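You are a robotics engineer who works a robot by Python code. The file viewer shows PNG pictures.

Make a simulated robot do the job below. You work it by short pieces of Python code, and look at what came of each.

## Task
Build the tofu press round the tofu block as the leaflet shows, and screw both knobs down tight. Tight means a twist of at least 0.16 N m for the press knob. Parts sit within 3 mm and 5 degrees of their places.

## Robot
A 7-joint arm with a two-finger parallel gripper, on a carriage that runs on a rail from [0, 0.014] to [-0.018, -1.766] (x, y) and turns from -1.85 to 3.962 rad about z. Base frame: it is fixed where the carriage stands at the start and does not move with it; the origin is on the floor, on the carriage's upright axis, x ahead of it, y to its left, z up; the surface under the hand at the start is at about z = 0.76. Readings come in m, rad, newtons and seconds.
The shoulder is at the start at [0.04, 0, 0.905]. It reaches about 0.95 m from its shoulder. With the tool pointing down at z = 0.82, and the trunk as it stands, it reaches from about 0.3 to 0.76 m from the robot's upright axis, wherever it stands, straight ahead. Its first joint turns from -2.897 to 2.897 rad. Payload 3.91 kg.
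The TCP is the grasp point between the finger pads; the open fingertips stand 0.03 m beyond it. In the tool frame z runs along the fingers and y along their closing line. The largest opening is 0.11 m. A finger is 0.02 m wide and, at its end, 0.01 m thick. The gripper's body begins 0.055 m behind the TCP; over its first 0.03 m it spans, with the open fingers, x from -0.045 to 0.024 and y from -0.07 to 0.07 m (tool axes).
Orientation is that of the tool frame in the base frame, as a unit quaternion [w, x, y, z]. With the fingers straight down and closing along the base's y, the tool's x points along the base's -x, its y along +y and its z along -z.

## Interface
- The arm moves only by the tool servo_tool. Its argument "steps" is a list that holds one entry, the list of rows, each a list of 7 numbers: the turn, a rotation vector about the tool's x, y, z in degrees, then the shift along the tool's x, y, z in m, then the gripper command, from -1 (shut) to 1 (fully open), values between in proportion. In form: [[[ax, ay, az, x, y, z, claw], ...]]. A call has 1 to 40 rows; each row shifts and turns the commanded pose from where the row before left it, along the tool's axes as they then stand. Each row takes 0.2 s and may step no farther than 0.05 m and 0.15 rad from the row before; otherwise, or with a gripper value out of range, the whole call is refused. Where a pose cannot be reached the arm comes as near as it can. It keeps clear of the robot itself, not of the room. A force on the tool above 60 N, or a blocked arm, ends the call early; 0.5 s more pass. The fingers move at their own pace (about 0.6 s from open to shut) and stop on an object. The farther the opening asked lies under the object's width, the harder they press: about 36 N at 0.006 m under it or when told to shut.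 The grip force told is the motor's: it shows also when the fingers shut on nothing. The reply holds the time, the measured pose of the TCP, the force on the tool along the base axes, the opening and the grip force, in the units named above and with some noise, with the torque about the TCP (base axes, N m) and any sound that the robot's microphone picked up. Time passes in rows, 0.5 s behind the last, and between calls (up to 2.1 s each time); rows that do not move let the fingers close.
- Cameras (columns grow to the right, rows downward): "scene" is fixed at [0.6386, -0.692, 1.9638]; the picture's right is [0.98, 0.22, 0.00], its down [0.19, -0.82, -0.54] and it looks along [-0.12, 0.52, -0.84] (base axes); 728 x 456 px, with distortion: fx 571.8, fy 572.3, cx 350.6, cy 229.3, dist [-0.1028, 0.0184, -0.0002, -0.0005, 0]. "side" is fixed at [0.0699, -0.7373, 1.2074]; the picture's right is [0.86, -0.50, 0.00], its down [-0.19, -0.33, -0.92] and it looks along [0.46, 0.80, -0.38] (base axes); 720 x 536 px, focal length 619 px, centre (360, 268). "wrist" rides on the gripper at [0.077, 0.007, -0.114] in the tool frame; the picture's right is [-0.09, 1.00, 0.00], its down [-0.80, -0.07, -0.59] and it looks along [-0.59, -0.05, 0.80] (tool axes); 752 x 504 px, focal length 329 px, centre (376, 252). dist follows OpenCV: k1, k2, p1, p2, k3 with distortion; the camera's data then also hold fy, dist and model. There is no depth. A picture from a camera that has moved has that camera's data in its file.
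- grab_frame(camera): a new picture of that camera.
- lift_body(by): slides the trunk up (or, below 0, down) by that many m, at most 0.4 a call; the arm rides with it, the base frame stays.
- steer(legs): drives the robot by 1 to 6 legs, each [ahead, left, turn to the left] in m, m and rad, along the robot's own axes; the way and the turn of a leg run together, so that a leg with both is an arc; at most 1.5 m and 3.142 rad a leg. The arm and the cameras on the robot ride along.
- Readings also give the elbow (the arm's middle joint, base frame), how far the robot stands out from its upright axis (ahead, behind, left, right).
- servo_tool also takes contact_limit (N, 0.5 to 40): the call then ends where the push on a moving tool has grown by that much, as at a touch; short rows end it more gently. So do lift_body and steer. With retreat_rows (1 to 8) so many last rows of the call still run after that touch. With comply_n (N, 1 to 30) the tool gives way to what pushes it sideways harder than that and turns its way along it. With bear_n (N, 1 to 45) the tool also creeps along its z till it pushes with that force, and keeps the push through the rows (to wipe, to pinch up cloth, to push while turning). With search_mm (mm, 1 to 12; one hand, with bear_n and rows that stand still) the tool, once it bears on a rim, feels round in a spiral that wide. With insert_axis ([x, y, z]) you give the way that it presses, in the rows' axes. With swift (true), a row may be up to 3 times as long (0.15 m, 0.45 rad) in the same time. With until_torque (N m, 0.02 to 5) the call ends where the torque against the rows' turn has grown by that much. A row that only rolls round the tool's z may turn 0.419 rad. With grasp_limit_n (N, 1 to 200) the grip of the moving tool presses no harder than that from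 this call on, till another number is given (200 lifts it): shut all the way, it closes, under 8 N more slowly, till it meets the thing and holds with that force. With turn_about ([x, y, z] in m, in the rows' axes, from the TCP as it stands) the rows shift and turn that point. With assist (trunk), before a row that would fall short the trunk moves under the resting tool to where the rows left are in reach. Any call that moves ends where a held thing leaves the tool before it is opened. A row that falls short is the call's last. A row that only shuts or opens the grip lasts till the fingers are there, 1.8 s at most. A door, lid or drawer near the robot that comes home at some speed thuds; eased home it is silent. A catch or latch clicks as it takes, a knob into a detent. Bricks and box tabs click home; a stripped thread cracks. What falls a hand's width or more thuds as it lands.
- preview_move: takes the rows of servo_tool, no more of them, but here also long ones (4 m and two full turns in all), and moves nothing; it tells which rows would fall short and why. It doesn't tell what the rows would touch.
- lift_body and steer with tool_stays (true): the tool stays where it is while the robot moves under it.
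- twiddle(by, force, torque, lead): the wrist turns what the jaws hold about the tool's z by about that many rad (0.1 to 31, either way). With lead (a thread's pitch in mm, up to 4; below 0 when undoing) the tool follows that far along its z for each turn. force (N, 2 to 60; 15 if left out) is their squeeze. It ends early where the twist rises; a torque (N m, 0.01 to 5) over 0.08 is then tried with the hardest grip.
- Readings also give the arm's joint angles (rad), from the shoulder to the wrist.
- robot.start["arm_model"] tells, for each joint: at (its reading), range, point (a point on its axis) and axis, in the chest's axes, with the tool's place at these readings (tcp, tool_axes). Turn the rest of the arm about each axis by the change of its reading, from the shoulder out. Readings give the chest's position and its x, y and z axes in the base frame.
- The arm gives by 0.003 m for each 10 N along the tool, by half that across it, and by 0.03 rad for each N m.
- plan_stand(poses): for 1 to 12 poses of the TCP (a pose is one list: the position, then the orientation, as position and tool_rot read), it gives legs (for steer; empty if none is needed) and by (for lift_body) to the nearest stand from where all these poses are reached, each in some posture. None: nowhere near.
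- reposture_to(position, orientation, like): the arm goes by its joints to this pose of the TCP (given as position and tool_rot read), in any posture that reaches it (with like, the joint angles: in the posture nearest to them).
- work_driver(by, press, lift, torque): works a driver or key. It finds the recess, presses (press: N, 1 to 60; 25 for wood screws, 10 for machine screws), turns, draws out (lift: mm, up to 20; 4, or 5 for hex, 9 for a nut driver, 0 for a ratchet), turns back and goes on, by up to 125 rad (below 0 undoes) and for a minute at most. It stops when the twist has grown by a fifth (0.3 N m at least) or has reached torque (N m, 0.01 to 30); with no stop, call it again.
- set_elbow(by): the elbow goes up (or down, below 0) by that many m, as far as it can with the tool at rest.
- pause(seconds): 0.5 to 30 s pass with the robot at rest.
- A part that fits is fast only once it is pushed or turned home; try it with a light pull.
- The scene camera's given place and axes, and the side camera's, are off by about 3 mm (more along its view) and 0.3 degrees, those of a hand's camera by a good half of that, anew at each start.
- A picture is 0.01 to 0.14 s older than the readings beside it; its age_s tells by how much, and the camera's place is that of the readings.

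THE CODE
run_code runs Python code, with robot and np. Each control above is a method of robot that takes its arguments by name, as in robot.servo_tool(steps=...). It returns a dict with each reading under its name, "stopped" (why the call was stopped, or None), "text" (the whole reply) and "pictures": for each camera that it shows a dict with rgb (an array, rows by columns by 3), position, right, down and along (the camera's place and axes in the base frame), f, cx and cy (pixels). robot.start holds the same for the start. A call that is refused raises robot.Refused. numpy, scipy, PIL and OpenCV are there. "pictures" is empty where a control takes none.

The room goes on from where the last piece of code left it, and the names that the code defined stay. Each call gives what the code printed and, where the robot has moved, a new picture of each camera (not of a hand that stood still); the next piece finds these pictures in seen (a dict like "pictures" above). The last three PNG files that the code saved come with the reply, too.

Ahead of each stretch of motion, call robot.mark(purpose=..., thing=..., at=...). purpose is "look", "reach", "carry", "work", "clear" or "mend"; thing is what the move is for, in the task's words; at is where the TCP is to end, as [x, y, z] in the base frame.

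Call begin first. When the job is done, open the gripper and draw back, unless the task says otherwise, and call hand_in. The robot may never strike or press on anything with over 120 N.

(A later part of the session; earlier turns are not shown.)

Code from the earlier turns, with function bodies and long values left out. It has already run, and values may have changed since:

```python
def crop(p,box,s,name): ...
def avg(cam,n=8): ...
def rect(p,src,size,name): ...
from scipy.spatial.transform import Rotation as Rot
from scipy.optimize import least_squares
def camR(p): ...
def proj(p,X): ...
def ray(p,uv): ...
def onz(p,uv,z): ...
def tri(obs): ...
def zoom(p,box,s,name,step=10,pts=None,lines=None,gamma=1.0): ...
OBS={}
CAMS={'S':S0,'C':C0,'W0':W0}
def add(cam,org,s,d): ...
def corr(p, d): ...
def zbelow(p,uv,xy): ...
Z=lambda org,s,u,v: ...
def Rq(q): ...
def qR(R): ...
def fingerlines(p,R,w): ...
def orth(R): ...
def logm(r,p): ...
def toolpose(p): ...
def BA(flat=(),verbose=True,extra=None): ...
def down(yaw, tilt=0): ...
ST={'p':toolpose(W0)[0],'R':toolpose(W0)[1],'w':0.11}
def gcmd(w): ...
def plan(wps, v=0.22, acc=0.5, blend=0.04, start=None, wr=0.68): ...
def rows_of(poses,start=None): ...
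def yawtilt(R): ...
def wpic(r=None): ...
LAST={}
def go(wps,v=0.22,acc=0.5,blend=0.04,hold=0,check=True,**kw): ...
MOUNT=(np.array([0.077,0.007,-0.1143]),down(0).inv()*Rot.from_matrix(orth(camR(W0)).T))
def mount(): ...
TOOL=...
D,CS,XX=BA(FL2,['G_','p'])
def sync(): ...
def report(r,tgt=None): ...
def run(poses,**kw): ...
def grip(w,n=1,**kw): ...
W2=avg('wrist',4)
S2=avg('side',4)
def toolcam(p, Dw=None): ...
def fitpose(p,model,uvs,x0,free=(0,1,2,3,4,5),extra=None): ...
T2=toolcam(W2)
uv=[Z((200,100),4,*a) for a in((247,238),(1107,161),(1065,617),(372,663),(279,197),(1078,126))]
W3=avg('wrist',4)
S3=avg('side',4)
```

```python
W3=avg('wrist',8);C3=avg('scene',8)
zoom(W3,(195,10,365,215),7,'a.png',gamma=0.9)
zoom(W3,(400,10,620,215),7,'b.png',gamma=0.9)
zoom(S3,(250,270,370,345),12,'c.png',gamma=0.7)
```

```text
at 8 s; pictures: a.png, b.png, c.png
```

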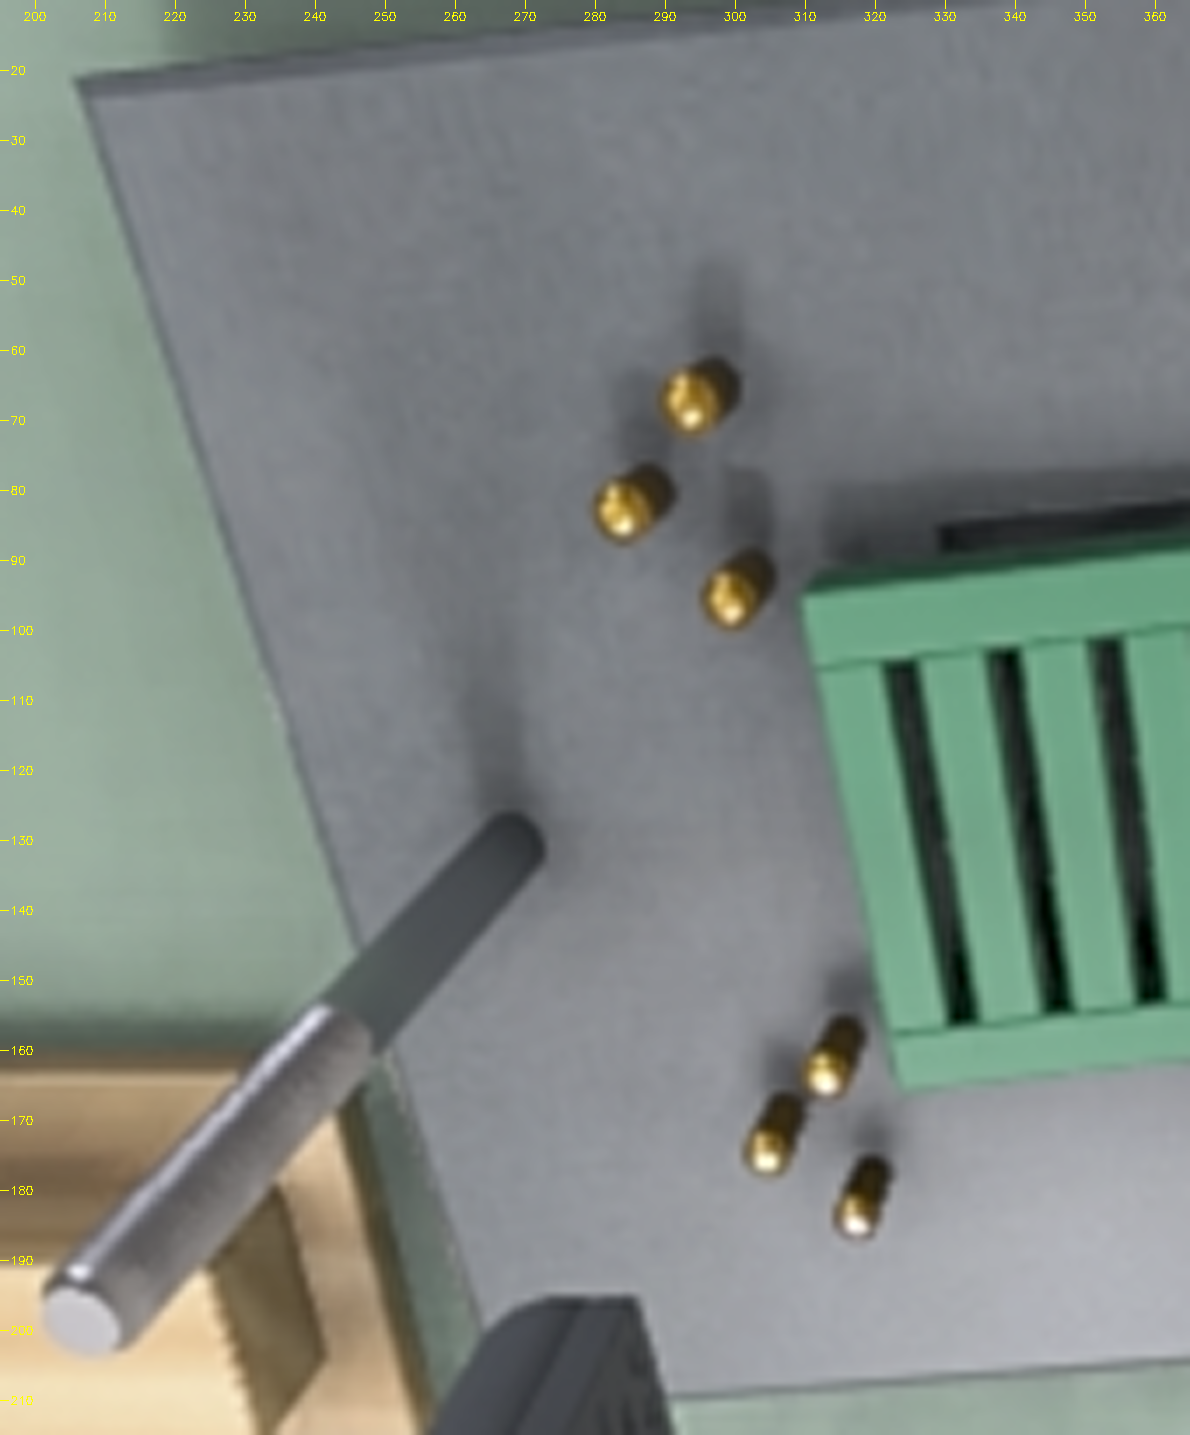

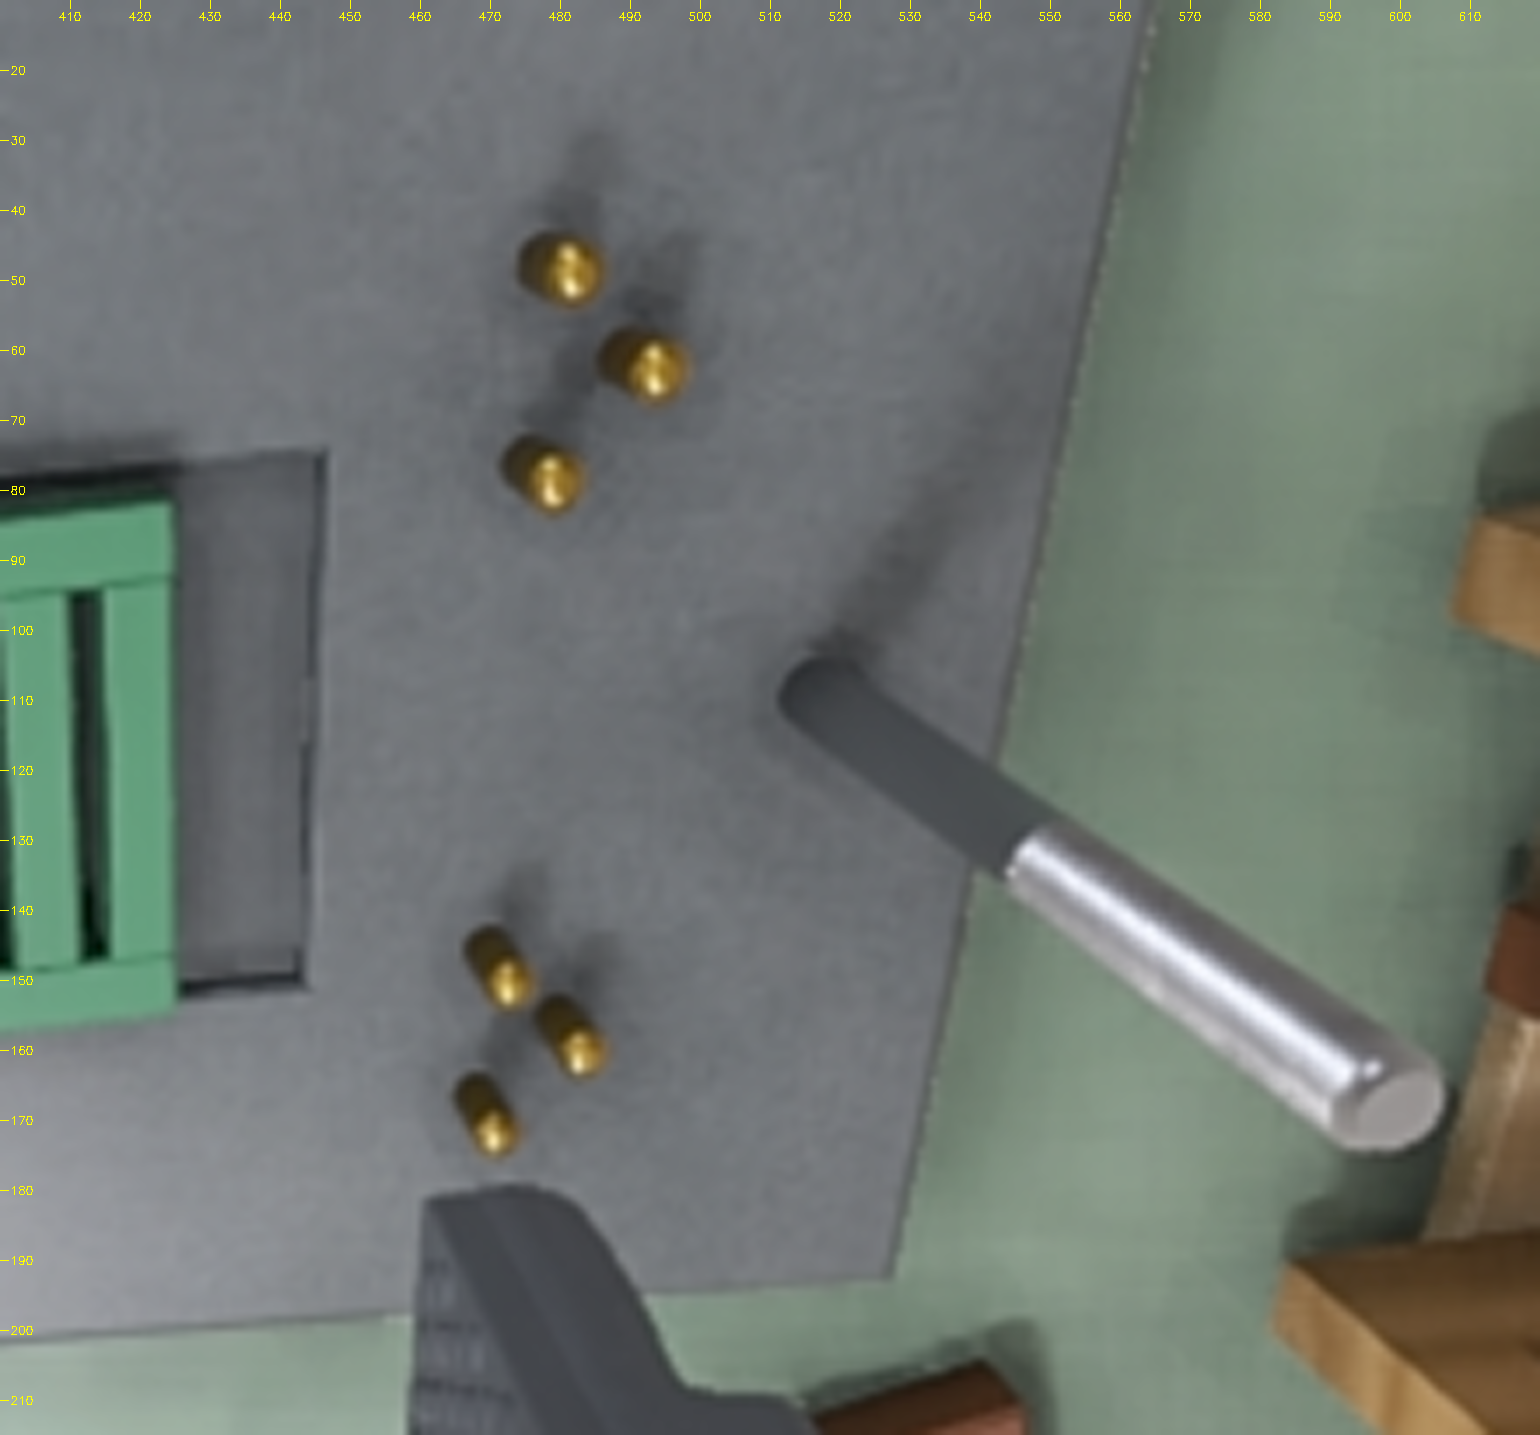

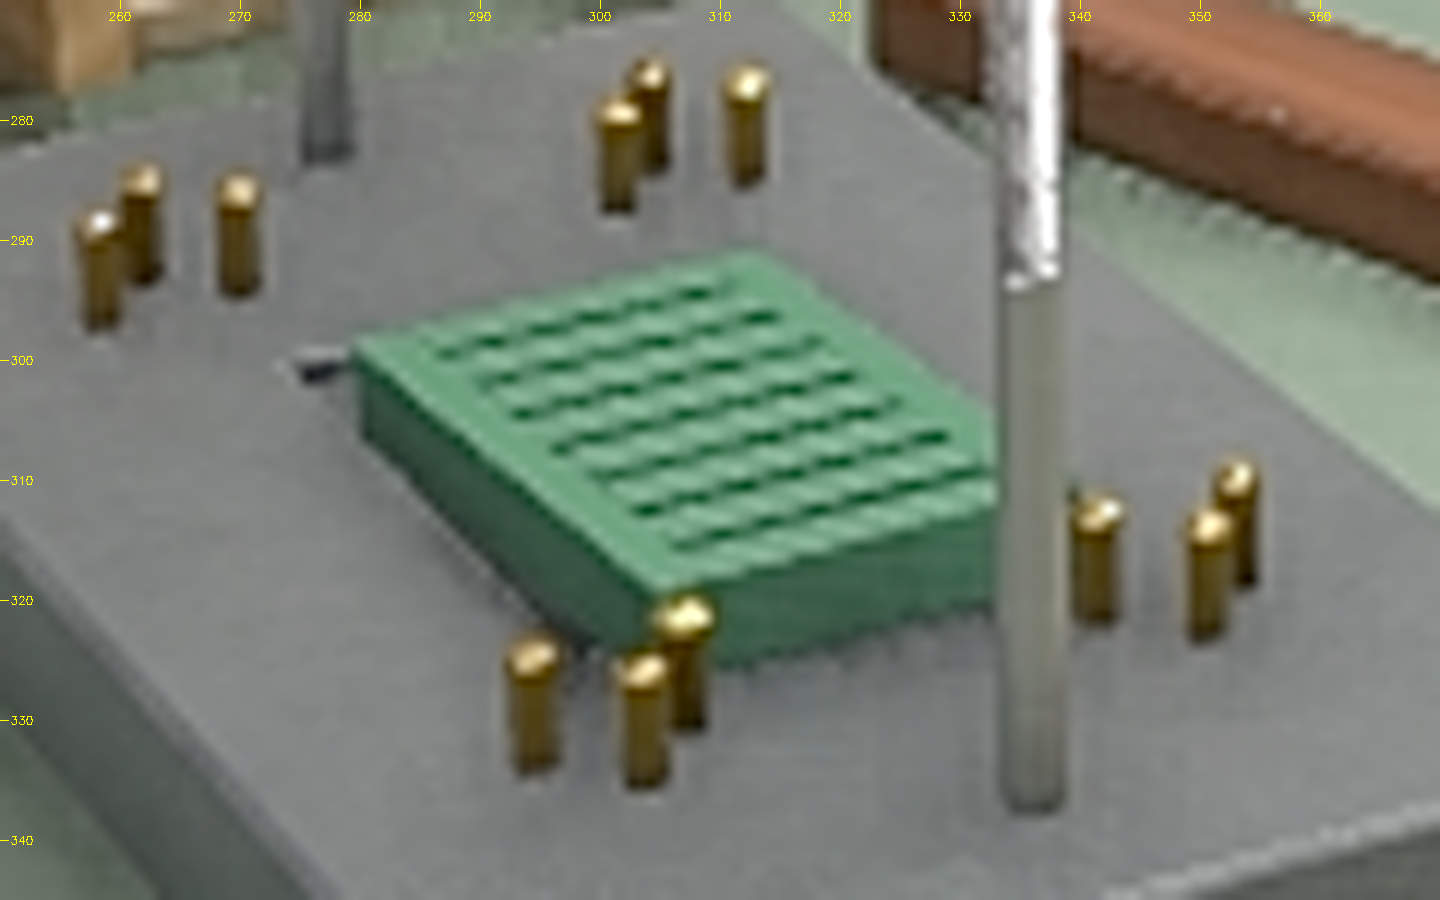

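```python
CAMS['W3']=W3;CAMS['S3']=S3;CAMS['W2']=W2
add('W3',(195,10),7,dict(g_nLo=(689,403),g_nLe=(622,512),g_nLi=(730,599),g_nRi=(826,1075),g_nRe=(766,1153),g_nRo=(857,1216),pn_t=(81,1322),pn_b=(511,845),r_nL=(938,526),Q_nL=(802,597),Q_nR=(903,1089)))
add('W3',(400,10),7,dict(g_fLo=(573,272),g_fLe=(657,371),g_fLi=(554,484),g_fRi=(510,984),g_fRe=(582,1052),g_fRo=(495,1133),pf_b=(822,696),pf_t=(1397,1108),r_fL=(329,449),r_fR=(308,991),b_fR=(893,1277),Q_fL=(172,501),Q_fR=(178,1011)))
add('W3',(140,20),3.3,dict(B_hn=(711,873),B_nL=(646,853),B_fL=(1338,628),B_fR=(1350,707),B_hf=(1285,689),Wa1=(198,822),F_nL=(33,474),F_fR=(384,647),H_fR=(303,654),H_nR=(70,654),H_nL=(32,563)))
add('S3',(250,270),12,dict(Q_fL=(351,343),Q_fR=(752,251),Q_nL=(660,588)))
TOOL+=[('W3','W3',1,1,0.0804,Z((400,10),7,427,1198)),('W3','W3',1,-1,0.0804,Z((195,10),7,636,1297))]
def basemodel(b):
    cx,cy,z,yaw,a,d,c,e,hp,p,hP,rx,ry,bx,by=b
    M={}
    for ny,sy in(('n',-1),('f',1)):
        M[f'p{ny}_t']=[0,sy*p,hP];M[f'p{ny}_b']=[0,sy*p,0]
        for nx,sx in(('L',-1),('R',1)):
            M[f'g_{ny}{nx}o']=[sx*(a+d),sy*c,hp];M[f'g_{ny}{nx}i']=[sx*(a-d),sy*c,hp];M[f'g_{ny}{nx}e']=[sx*a,sy*e,hp]
            M[f'r_{ny}{nx}']=[sx*rx,sy*ry,0];M[f'b_{ny}{nx}']=[sx*bx,sy*by,0]
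    R=Rot.from_euler('z',yaw).as_matrix()
    return {k:R@np.array(v)+[cx,cy,z] for k,v in M.items()}
B0=np.array([0.4217,0.034,0.789,-0.01,0.0365,0.0095,0.0685,0.078,0.016,0.105,0.128,0.031,0.047,0.08,0.13])
def BA(flat=(),verbose=(),sv=(0.0008,0.08),freef=False):
    bm=list(basemodel(B0))
    names=[k for k in OBS if len(OBS[k])>=2 and k not in bm]
    X0=np.array([tri([(CAMS[c],uv) for c,uv in OBS[k]])[0] for k in names])
    WK=[k for k in CAMS if k[0]=='W']
    TP={k:toolpose(CAMS[k]) for k in WK}
    alln=names+bm;idx={k:i for i,k in enumerate(alln)}
    by={}
    for k in alln:
        for c,uv in OBS.get(k,[]): by.setdefault(c,[[],[],[]]); by[c][0].append(idx[k]); by[c][1].append(uv); by[c][2].append([1.0 if k[:2]=='b_' else 0.4])
    nv=len(WK)*6;n0=21+15+nv
    def un(x):
        D={'S':x[:6],'C':x[6:12],'W':x[12:18]};b=x[21:36];V=dict(zip(WK,x[36:n0].reshape(-1,6)))
        cs={};tps={}
        for c,p in CAMS.items():
            if c[0]=='W':
                tp,tR=TP[c];tp=tp+V[c][:3];tR=Rot.from_rotvec(V[c][3:])*tR;tps[c]=(tp,tR)
                q=dict(p);q['position']=tp+tR.apply(MOUNT[0]);q['right'],q['down'],q['along']=(tR*MOUNT[1]).as_matrix().T;q['f']=p['f']*(1+x[20]);p=q
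            cs[c]=corr(p,D[c[0]])
        return D,cs,np.r_[x[n0:].reshape(-1,3),np.array(list(basemodel(b).values()))],b,V,tps
    def f(x):
        D,cs,X,b,V,tps=un(x);r=[]
        for c,(ii,uv,sg) in by.items(): r+=list(((proj(cs[c],X[ii])-np.array(uv))/np.array(sg)).ravel())
        for c,wk,sx,sy,w,uv in TOOL:
            p,R=tps[wk]; r+=list((proj(cs[c],p+R.apply([sx*(0.0095+x[18]),sy*w/2,0.03+x[19]]))[0]-uv)/(0.5 if c[0]=='W' else 0.8))
        r+=[x[18]/0.0007,x[19]/0.0006,x[20]/(0.02 if freef else 0.0001)]
        for c,s in(('S',1),('C',1),('W',0.6)):
            r+=list(D[c][:3]/(s*np.array([.002,.002,.004])))+list(D[c][3:]/(s*np.radians(.25)))
        for c in WK: r+=list(V[c][:3]/sv[0])+list(V[c][3:]/np.radians(sv[1]))
        for grp in flat:
            z=np.array([X[idx[k],2] for k in grp if k in idx]); r+=list((z-z.mean())/0.0002)
        return np.array(r)
    r=least_squares(f,np.r_[np.zeros(21),B0,np.zeros(nv),X0.ravel()],loss='soft_l1',x_scale=0.001,max_nfev=25)
    D,cs,X,b,V,tps=un(r.x)
    print('cost',round(r.cost,1),'pad',(r.x[18:20]*1000).round(2),'df',r.x[20].round(4))
    for c in D: print(c,(D[c][:3]*1000).round(1),np.degrees(D[c][3:]).round(2))
    for c in V: print(c,(V[c][:3]*1000).round(1),np.degrees(V[c][3:]).round(2))
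    print('base',b[:3].round(4),np.degrees(b[3]).round(2),(b[4:]*1000).round(1))
    for i,k in enumerate(alln):
        if any(k.startswith(s) for s in verbose): print(k,X[i].round(4),[(c,(proj(cs[c],X[i])[0]-uv).round(1).tolist()) for c,uv in OBS.get(k,[])])
    return D,cs,dict(zip(alln,X)),b
FL3=[[k for k in OBS if k.startswith(s)] for s in('G_','T_','H_','F_','D','L','B_')]+[['K1','K2']]
BA(FL3,freef=True)
D,CS,XX,BM=BA(FL3,['Q','g_','p','G_f','r_'])
```

```text
cost 88.1 pad [-0.46 -0.17] df -0.002
S [-0.7 -0.7 -0.5] [ 0.13 -0.17 -0.05]
C [-0.7  0.  -1.6] [ 0.38  0.11 -0.15]
W [ 0.6 -1.6  5.3] [ 0.01 -0.1  -0.1 ]
W0 [ 0.2  0.  -0.9] [-0.01  0.09  0.03]
W1 [ 0.7  1.1 -0.3] [ 0.01 -0.01  0.01]
W3 [-0.8 -1.3  1.7] [-0.01 -0.13 -0.02]
W2 [ 0. -0.  0.] [-0.  0. -0.]
base [0.4224 0.0331 0.7914] -0.71 [ 36.8   9.6  68.7  78.3  14.9 104.7 127.5  30.5  46.6  78.6 128.9]
cost 88.3 pad [-0.46 -0.09] df -0.0
S [-0.6 -0.7 -0.5] [ 0.14 -0.18 -0.06]
C [-0.6  0.  -1.4] [ 0.38  0.11 -0.15]
W [ 0.6 -1.6  5. ] [-0.   -0.11 -0.1 ]
W0 [ 0.2  0.  -0.8] [-0.    0.1   0.03]
W1 [ 0.8  1.2 -0.3] [ 0.01 -0.01  0.01]
W3 [-0.8 -1.3  1.9] [-0.01 -0.11 -0.02]
W2 [-0.  0. -0.] [0. 0. 0.]
base [0.4224 0.0331 0.7913] -0.72 [ 36.8   9.6  68.7  78.3  14.9 104.7 127.6  30.5  46.6  78.6 128.8]
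G_fL [ 0.3315 -0.2283  0.7718] [('S', [0.0, -0.2]), ('C', [-0.0, 0.2]), ('W1', [-0.0, -0.0])]
G_fR [ 0.3888 -0.2285  0.7718] [('S', [0.2, 0.3]), ('W0', [-0.2, 0.1]), ('C', [-0.3, -0.7]), ('W1', [0.2, 0.0])]
Q_nL [ 0.3949 -0.0273  0.8055] [('W3', [-0.0, 0.1]), ('S3', [-0.1, 0.0])]
Q_fL [0.3946 0.0618 0.8009] [('W3', [0.0, -0.1]), ('S3', [0.2, -0.0])]
Q_fR [0.4519 0.0621 0.8004] [('W3', [0.0, -0.2]), ('S3', [0.4, -0.1])]
pn_t [ 0.4211 -0.0716  0.919 ] [('S', [-0.1, -0.3]), ('W0', [-0.1, 0.2]), ('W3', [-0.1, -0.4])]
pn_b [ 0.4211 -0.0716  0.7913] [('S', [0.2, -0.1]), ('W0', [-1.2, -0.5]), ('C', [0.2, 0.1]), ('W3', [0.3, -0.5])]
g_nLo [ 0.3752 -0.035   0.8062] [('S', [0.1, 0.1]), ('W0', [-0.1, 0.2]), ('W3', [-0.1, 0.1])]
g_nLi [ 0.3943 -0.0352  0.8062] [('S', [-0.2, 0.5]), ('W0', [0.3, -0.0]), ('W3', [-0.1, 0.3])]
g_nLe [ 0.3846 -0.0447  0.8062] [('S', [-0.1, 0.2]), ('W0', [0.2, 0.0]), ('W3', [-0.1, 0.1])]
r_nL [ 0.3913 -0.0132  0.7913] [('W0', [0.0, -0.4]), ('W3', [-0.1, -0.2])]
g_nRo [ 0.468  -0.0361  0.8062] [('S', [-0.1, 0.3]), ('W0', [0.4, 0.5]), ('C', [0.1, -0.3]), ('W3', [-0.2, 0.4])]
g_nRi [ 0.4488 -0.0359  0.8062] [('S', [-0.1, 0.1]), ('W0', [0.4, -0.4]), ('C', [-0.1, -0.2]), ('W3', [0.1, 0.1])]
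g_nRe [ 0.4583 -0.0456  0.8062] [('S', [-0.3, 0.3]), ('W0', [-0.1, 0.5]), ('C', [0.1, 0.2]), ('W3', [0.1, 0.2])]
r_nR [ 0.4524 -0.0139  0.7913] []
pf_t [0.4237 0.1378 0.919 ] [('S', [0.1, -0.4]), ('C', [-0.1, 0.6]), ('W3', [0.1, -0.2])]
pf_b [0.4237 0.1378 0.7913] [('S', [0.2, -0.1]), ('C', [0.2, 0.2]), ('W3', [-1.8, -0.8])]
g_fLo [0.3769 0.1023 0.8062] [('S', [0.1, -0.0]), ('W3', [0.2, 0.5])]
g_fLi [0.3961 0.1021 0.8062] [('S', [-0.0, 0.5]), ('W0', [-0.1, 0.1]), ('C', [0.2, 0.4]), ('W3', [0.2, 0.0])]
g_fLe [0.3866 0.1118 0.8062] [('S', [0.2, 0.4]), ('W0', [0.3, -0.6]), ('W3', [0.2, 0.3])]
r_fL [0.3925 0.0801 0.7913] [('S', [-0.5, -0.4]), ('W0', [-0.1, 0.5]), ('W3', [-0.4, -0.2])]
g_fRo [0.4697 0.1012 0.8062] [('S', [-0.2, 0.4]), ('W0', [0.0, 0.1]), ('C', [-0.2, -0.4]), ('W3', [0.2, 0.2])]
g_fRi [0.4505 0.1014 0.8062] [('S', [-0.2, 0.3]), ('W0', [-0.1, -0.0]), ('C', [-0.1, -0.3]), ('W3', [0.0, 0.1])]
g_fRe [0.4602 0.1109 0.8062] [('S', [0.1, 0.2]), ('W0', [-0.3, -0.0]), ('C', [-0.0, -0.1]), ('W3', [-0.0, 0.4])]
r_fR [0.4535 0.0794 0.7913] [('S', [0.1, -0.6]), ('W0', [0.5, -0.2]), ('C', [0.2, -0.5]), ('W3', [-0.3, -1.0])]
at 8 s; pictures: none, as the robot has not moved
```

```python
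sync();ST['w']=0.0804
robot.mark(purpose='mend',thing='green drain grid',at=[0.4224,0.033,0.826])
r=go([([0.4227,0.0215,0.90],down(-0.7),0.11),([0.4227,0.0215,0.8255],None,None)],v=0.15,acc=0.3)
W4=avg('wrist',6);S4=avg('side',4)
zoom(corr(W4,D['W']),(120,40,660,310),2.8,'a.png',gamma=0.8,pts=list(XX.values()))
zoom(corr(S4,D['S']),(250,240,370,345),10,'b.png',lines=fingerlines(ST['p'],ST['R'],0.11),gamma=0.7)
```

```text
t=9.7 stop=None p=[0.4216 0.0209 0.8242] rd=[-0.4  1.2  0.1] ypr=[-0.53  0.21 -0.05] F=[-0.1, -0.8, 0.0] T=[0.0, 0.01, 0.01] w=0.11 g=0.0 err=[-1.1 -0.6 -1.3] rerr=[-0.05  0.21  0.17]
    joint angles: [0.368, 0.218, 0.469, 2.208, -0.147, 0.745, 0.208] | joints allow a turn about the tool's z of: [2.967, -4.189]
at 10 s; pictures: scene, wrist, side, a.png, b.png
```

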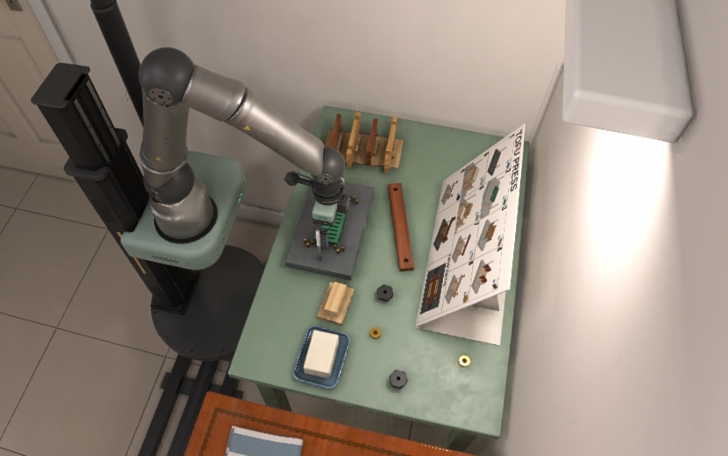

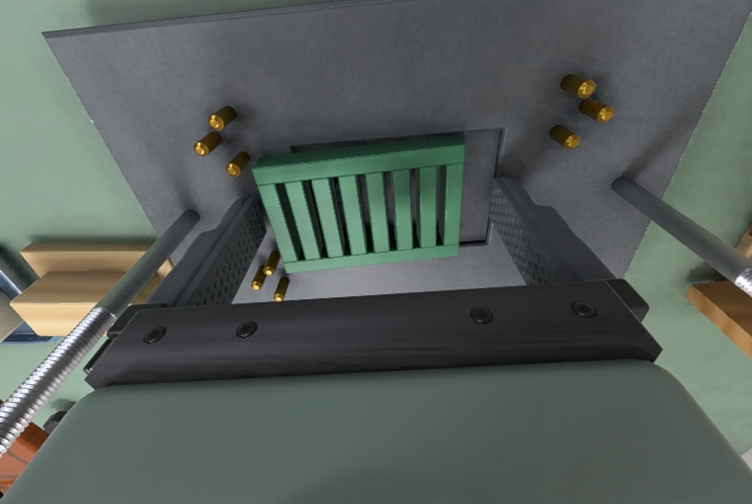

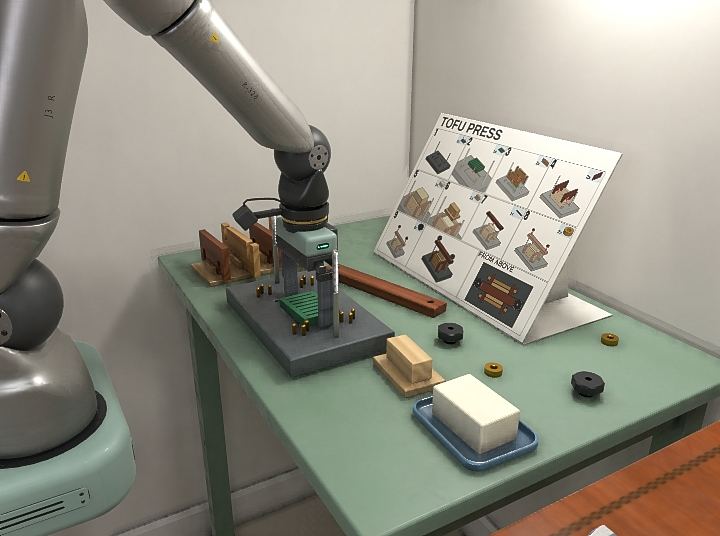

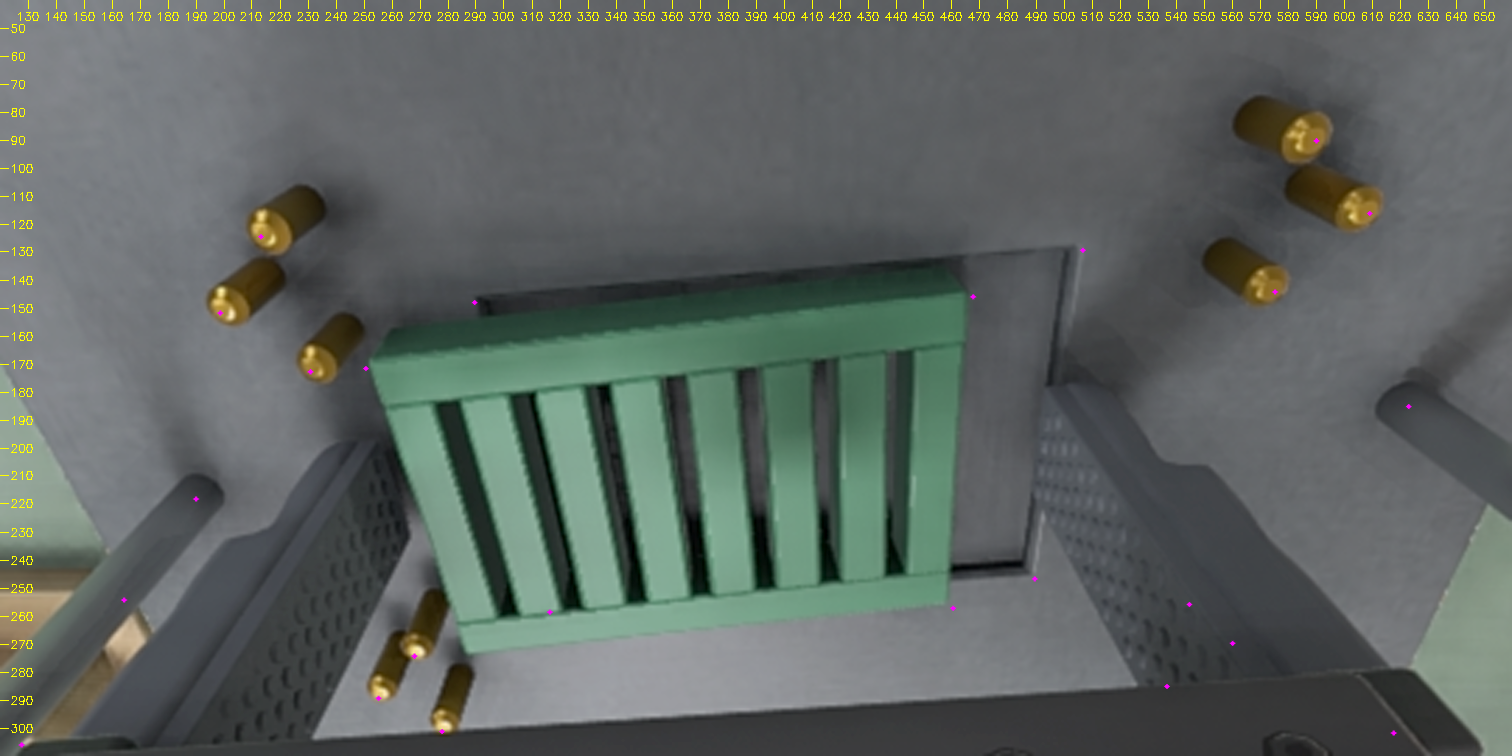

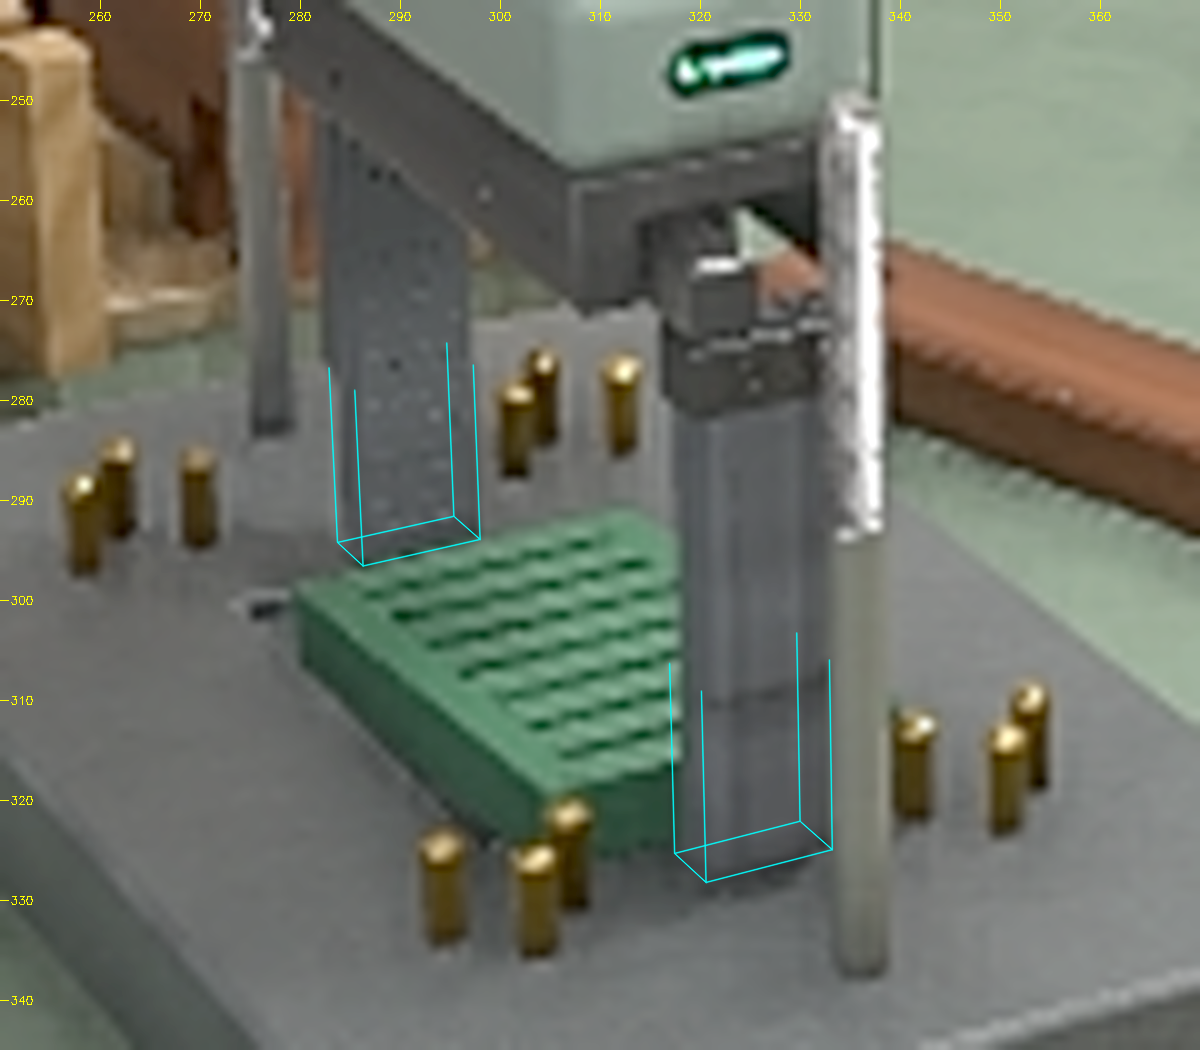

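```python
CAMS['W4']=W4
add('W4',(120,40),2.8,dict(g_nLo=(266,234),g_nLe=(225,307),g_nLi=(316,365),g_nRi=(416,650),g_nRe=(381,691),g_nRo=(445,723),g_fLo=(1310,137),g_fLe=(1363,209),g_fLi=(1270,288),r_nL=(477,297),r_fL=(1079,246),r_fR=(1033,575),Q_nL=(371,362),Q_fL=(965,291),Q_fR=(948,602),Q_nR=(467,654)))
D,CS,XX,BM=BA(FL3,['Q'])
def locate(p,obs,free=(0,1,2,5)):
    # pose of the tool in the scene model, from model points seen in a wrist picture
    tp,tR=toolpose(p);T=toolcam(p);X=np.array([XX[k] if isinstance(k,str) else k for k,_ in obs]);U=np.array([u for _,u in obs])
    def f(x):
        R=Rot.from_rotvec(x[3:])*tR
        return np.r_[((proj(T,R.inv().apply(X-tp-x[:3]))-U)/0.5).ravel(),x[:3]/0.002,x[3:]/np.radians(0.15)]
    r=least_squares(f,np.zeros(6),x_scale=0.001,loss='soft_l1');x=r.x
    print('locate d=',(x[:3]*1000).round(1),np.degrees(x[3:]).round(2),'rms',(r.fun[:-6].std()*0.5).round(2),'->',(tp+x[:3]).round(4),yawtilt(Rot.from_rotvec(x[3:])*tR))
    return x
dx=locate(W4,[(k,uv) for k in OBS for c,uv in OBS[k] if c=='W4' and k[0]!='Q'])
```

```text
cost 140.2 pad [-0.35 -3.09] df -0.0
S [ 0.  -3.7 -1.4] [ 0.17 -0.02  0.16]
C [-2.4  4.3 -8.6] [ 0.05  0.   -0.34]
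W [0.7 0.2 2.2] [-0.   -0.11 -0.02]
W0 [-0.4  0.9 -0.2] [0.05 0.1  0.05]
W1 [ 0.4  1.5 -0.5] [ 0.01 -0.    0.02]
W3 [-1.7  1.   2.3] [-0.01 -0.1  -0.02]
W2 [-0. -0. -0.] [-0.  0.  0.]
W4 [-0.8  2.3  1.1] [-0.02  0.01  0.02]
base [0.4218 0.0355 0.7932] -0.64 [ 37.    9.6  69.1  78.8  14.8 105.5 128.4  30.8  46.9  78.9 129.6]
Q_nL [ 0.3941 -0.0252  0.8071] [('W3', [0.3, 0.1]), ('S3', [-0.2, 0.1]), ('W4', [-0.1, 0.0])]
Q_nR [ 0.451  -0.0252  0.8074] [('W3', [-0.4, -0.2]), ('W4', [0.2, 0.1])]
Q_fL [0.3936 0.0637 0.8024] [('W3', [-0.9, -0.2]), ('S3', [0.3, 0.0]), ('W4', [0.2, 0.1])]
Q_fR [0.4513 0.0642 0.8022] [('W3', [-0.5, -0.2]), ('S3', [0.7, -0.2]), ('W4', [0.2, -0.0])]
locate d= [-0.8  2.3  1.1] [-0.04  0.02  0.01] rms 0.28 -> [0.4208 0.0232 0.8253] [-0.51  0.23 -0.1 ]
at 10 s; pictures: none, as the robot has not moved
```

```python
import time
def rob(r): r=np.asarray(r); return np.sign(r)*np.sqrt(8*(np.sqrt(1+r*r/4)-1))
def BA(flat=(),verbose=(),sv=(0.001,0.08),freef=False):
    t0=time.time()
    bm=list(basemodel(B0))
    names=[k for k in OBS if len(OBS[k])>=2 and k not in bm]
    X0=np.array([tri([(CAMS[c],uv) for c,uv in OBS[k]])[0] for k in names])
    WK=[k for k in CAMS if k[0]=='W']
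    TP={k:toolpose(CAMS[k]) for k in WK}
    alln=names+bm;idx={k:i for i,k in enumerate(alln)}
    by={}
    for k in alln:
        for c,uv in OBS.get(k,[]): by.setdefault(c,[[],[],[]]); by[c][0].append(idx[k]); by[c][1].append(uv); by[c][2].append([1.0 if (k[:2]=='b_' or k.endswith('_b')) else 0.4])
    nv=len(WK)*6;n0=21+15+nv
    def un(x):
        D={'S':x[:6],'C':x[6:12],'W':x[12:18]};b=x[21:36];V=dict(zip(WK,x[36:n0].reshape(-1,6)))
        cs={};tps={}
        for c,p in CAMS.items():
            if c[0]=='W':
                tp,tR=TP[c];tp=tp+V[c][:3];tR=Rot.from_rotvec(V[c][3:])*tR;tps[c]=(tp,tR)
                q=dict(p);q['position']=tp+tR.apply(MOUNT[0]);q['right'],q['down'],q['along']=(tR*MOUNT[1]).as_matrix().T;q['f']=p['f']*(1+x[20]);p=q
            cs[c]=corr(p,D[c[0]])
        return D,cs,np.r_[x[n0:].reshape(-1,3),np.array(list(basemodel(b).values()))],b,V,tps
    def f(x):
        D,cs,X,b,V,tps=un(x);r=[]
        for c,(ii,uv,sg) in by.items(): r+=list(rob(((proj(cs[c],X[ii])-np.array(uv))/np.array(sg)).ravel()))
        for c,wk,sx,sy,w,uv in TOOL:
            p,R=tps[wk]; r+=list((proj(cs[c],p+R.apply([sx*(0.0095+x[18]),sy*w/2,0.03+x[19]]))[0]-uv)/(0.5 if c[0]=='W' else 0.8))
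        r+=[x[18]/0.0007,x[19]/0.001,x[20]/(0.02 if freef else 0.0001)]
        for c,s in(('S',1),('C',1),('W',0.6)):
            r+=list(D[c][:3]/(s*np.array([.002,.002,.004])))+list(D[c][3:]/(s*np.radians(.25)))
        for c in WK: r+=list(V[c][:3]/sv[0])+list(V[c][3:]/np.radians(sv[1]))
        for grp in flat:
            z=np.array([X[idx[k],2] for k in grp if k in idx]); r+=list((z-z.mean())/0.0002)
        return np.array(r)
    x=np.r_[np.zeros(21),B0,np.zeros(nv),X0.ravel()]
    for it in range(8):
        r0=f(x);J=np.array([(f(x+1e-6*e)-r0)/1e-6 for e in np.eye(len(x))]).T
        s=np.linalg.lstsq(J,-r0,rcond=None)[0];a=1.0
        while (f(x+a*s)**2).sum()>(r0**2).sum() and a>0.01:a/=2
        x=x+a*s
        if np.abs(a*s).max()<5e-5:break
    cov=np.linalg.pinv(J.T@J)
    D,cs,X,b,V,tps=un(x)
    print('it',it,'cost',round((f(x)**2).sum()/2,1),'pad',(x[18:20]*1000).round(2),'df',x[20].round(4),'sdW',(np.sqrt(np.diag(cov))[12:15]*1000).round(2),'time',round(time.time()-t0))
    for c in D: print(c,(D[c][:3]*1000).round(1),np.degrees(D[c][3:]).round(2))
    for c in V: print(c,(V[c][:3]*1000).round(1),np.degrees(V[c][3:]).round(2))
    print('base',b[:3].round(4),np.degrees(b[3]).round(2),(b[4:]*1000).round(1))
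    for i,k in enumerate(alln):
        if any(k.startswith(s) for s in verbose): print(k,X[i].round(4),[(c,(proj(cs[c],X[i])[0]-uv).round(1).tolist()) for c,uv in OBS.get(k,[])])
    return D,cs,dict(zip(alln,X)),b
D,CS,XX,BM=BA(FL3,['Q'])
dx=locate(W4,[(k,uv) for k in OBS for c,uv in OBS[k] if c=='W4' and k[0]!='Q'])
```

```text
it 5 cost 107.8 pad [-0.52 -0.8 ] df -0.0 sdW [0.25 0.51 0.69] time 2
S [-1.  -1.2 -0.4] [ 0.16 -0.19 -0.03]
C [-0.5  0.3 -1. ] [ 0.37  0.11 -0.17]
W [ 0.7 -1.1  4.5] [-0.01 -0.07 -0.1 ]
W0 [ 0.1  0.1 -1.5] [0.01 0.09 0.04]
W1 [ 0.8  1.2 -0.9] [ 0.01 -0.01  0.01]
W3 [-0.7 -1.3  1.1] [-0.01 -0.1  -0.02]
W2 [ 0.  0. -0.] [ 0. -0.  0.]
W4 [0.1 0.  1. ] [-0.05  0.01  0.01]
base [0.4225 0.0331 0.7913] -0.73 [ 36.8   9.5  68.6  78.3  14.9 104.7 127.8  30.6  46.6  78.6 128.8]
Q_nL [ 0.395  -0.0272  0.8053] [('W3', [0.3, -0.0]), ('S3', [-0.1, 0.2]), ('W4', [-0.1, 0.1])]
Q_nR [ 0.4516 -0.0273  0.8055] [('W3', [-0.4, -0.1]), ('W4', [0.2, 0.1])]
Q_fL [0.3945 0.0612 0.8007] [('W3', [-0.8, -0.2]), ('S3', [0.3, 0.2]), ('W4', [0.4, 0.1])]
Q_fR [0.4519 0.0616 0.8005] [('W3', [-0.4, -0.2]), ('S3', [0.5, -0.1]), ('W4', [0.3, 0.0])]
locate d= [0.2 0.  1. ] [-0.07  0.02  0.01] rms 0.28 -> [0.4218 0.0209 0.8252] [-0.52  0.23 -0.12]
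at 10 s; pictures: none, as the robot has not moved
```

```python
_plan=plan
def plan(wps,v=0.22,acc=0.5,blend=0.04,start=None,wr=0.68):
    # as before, but the opening changes in one step, where its leg begins
    out=_plan(wps,v,acc,blend,start,wr)
    lv=[(start or ST)['w']]
    for _,_,w in wps: lv.append(lv[-1] if w is None else w)
    tags=_plan([(p,R,float(i+1)) for i,(p,R,w) in enumerate(wps)],v,acc,blend,dict(start or ST,w=0.0),wr)
    return [(p,R,lv[min(len(lv)-1,int(np.ceil(t[2]-1e-9)))]) for (p,R,_),t in zip(out,tags)]
sync()
r=go([(ST['p']+[0.0003,0.0222,0],None,None)],v=0.025,acc=0.15,contact_limit=6)
W5=avg('wrist',6);S5=avg('side',4)
zoom(W5,(120,40,660,310),2.8,'a.png',gamma=0.8)
zoom(S5,(250,240,370,345),10,'b.png',gamma=0.7)
```

```text
t=11.3 stop=None p=[0.4225 0.0436 0.8259] rd=[-0.3 -0.2 -0.1] ypr=[-0.47 -0.01  0.02] F=[-0.6, -0.3, -0.3] T=[-0.01, 0.02, -0.01] w=0.11 g=0.1 err=[0.6 0.5 1.7] rerr=[ 0.08 -0.23  0.06]
    joint angles: [0.321, 0.225, 0.48, 2.196, -0.155, 0.752, 0.271] | joints allow a turn about the tool's z of: [2.967, -4.189]
at 11 s; pictures: scene, wrist, side, a.png, b.png
```

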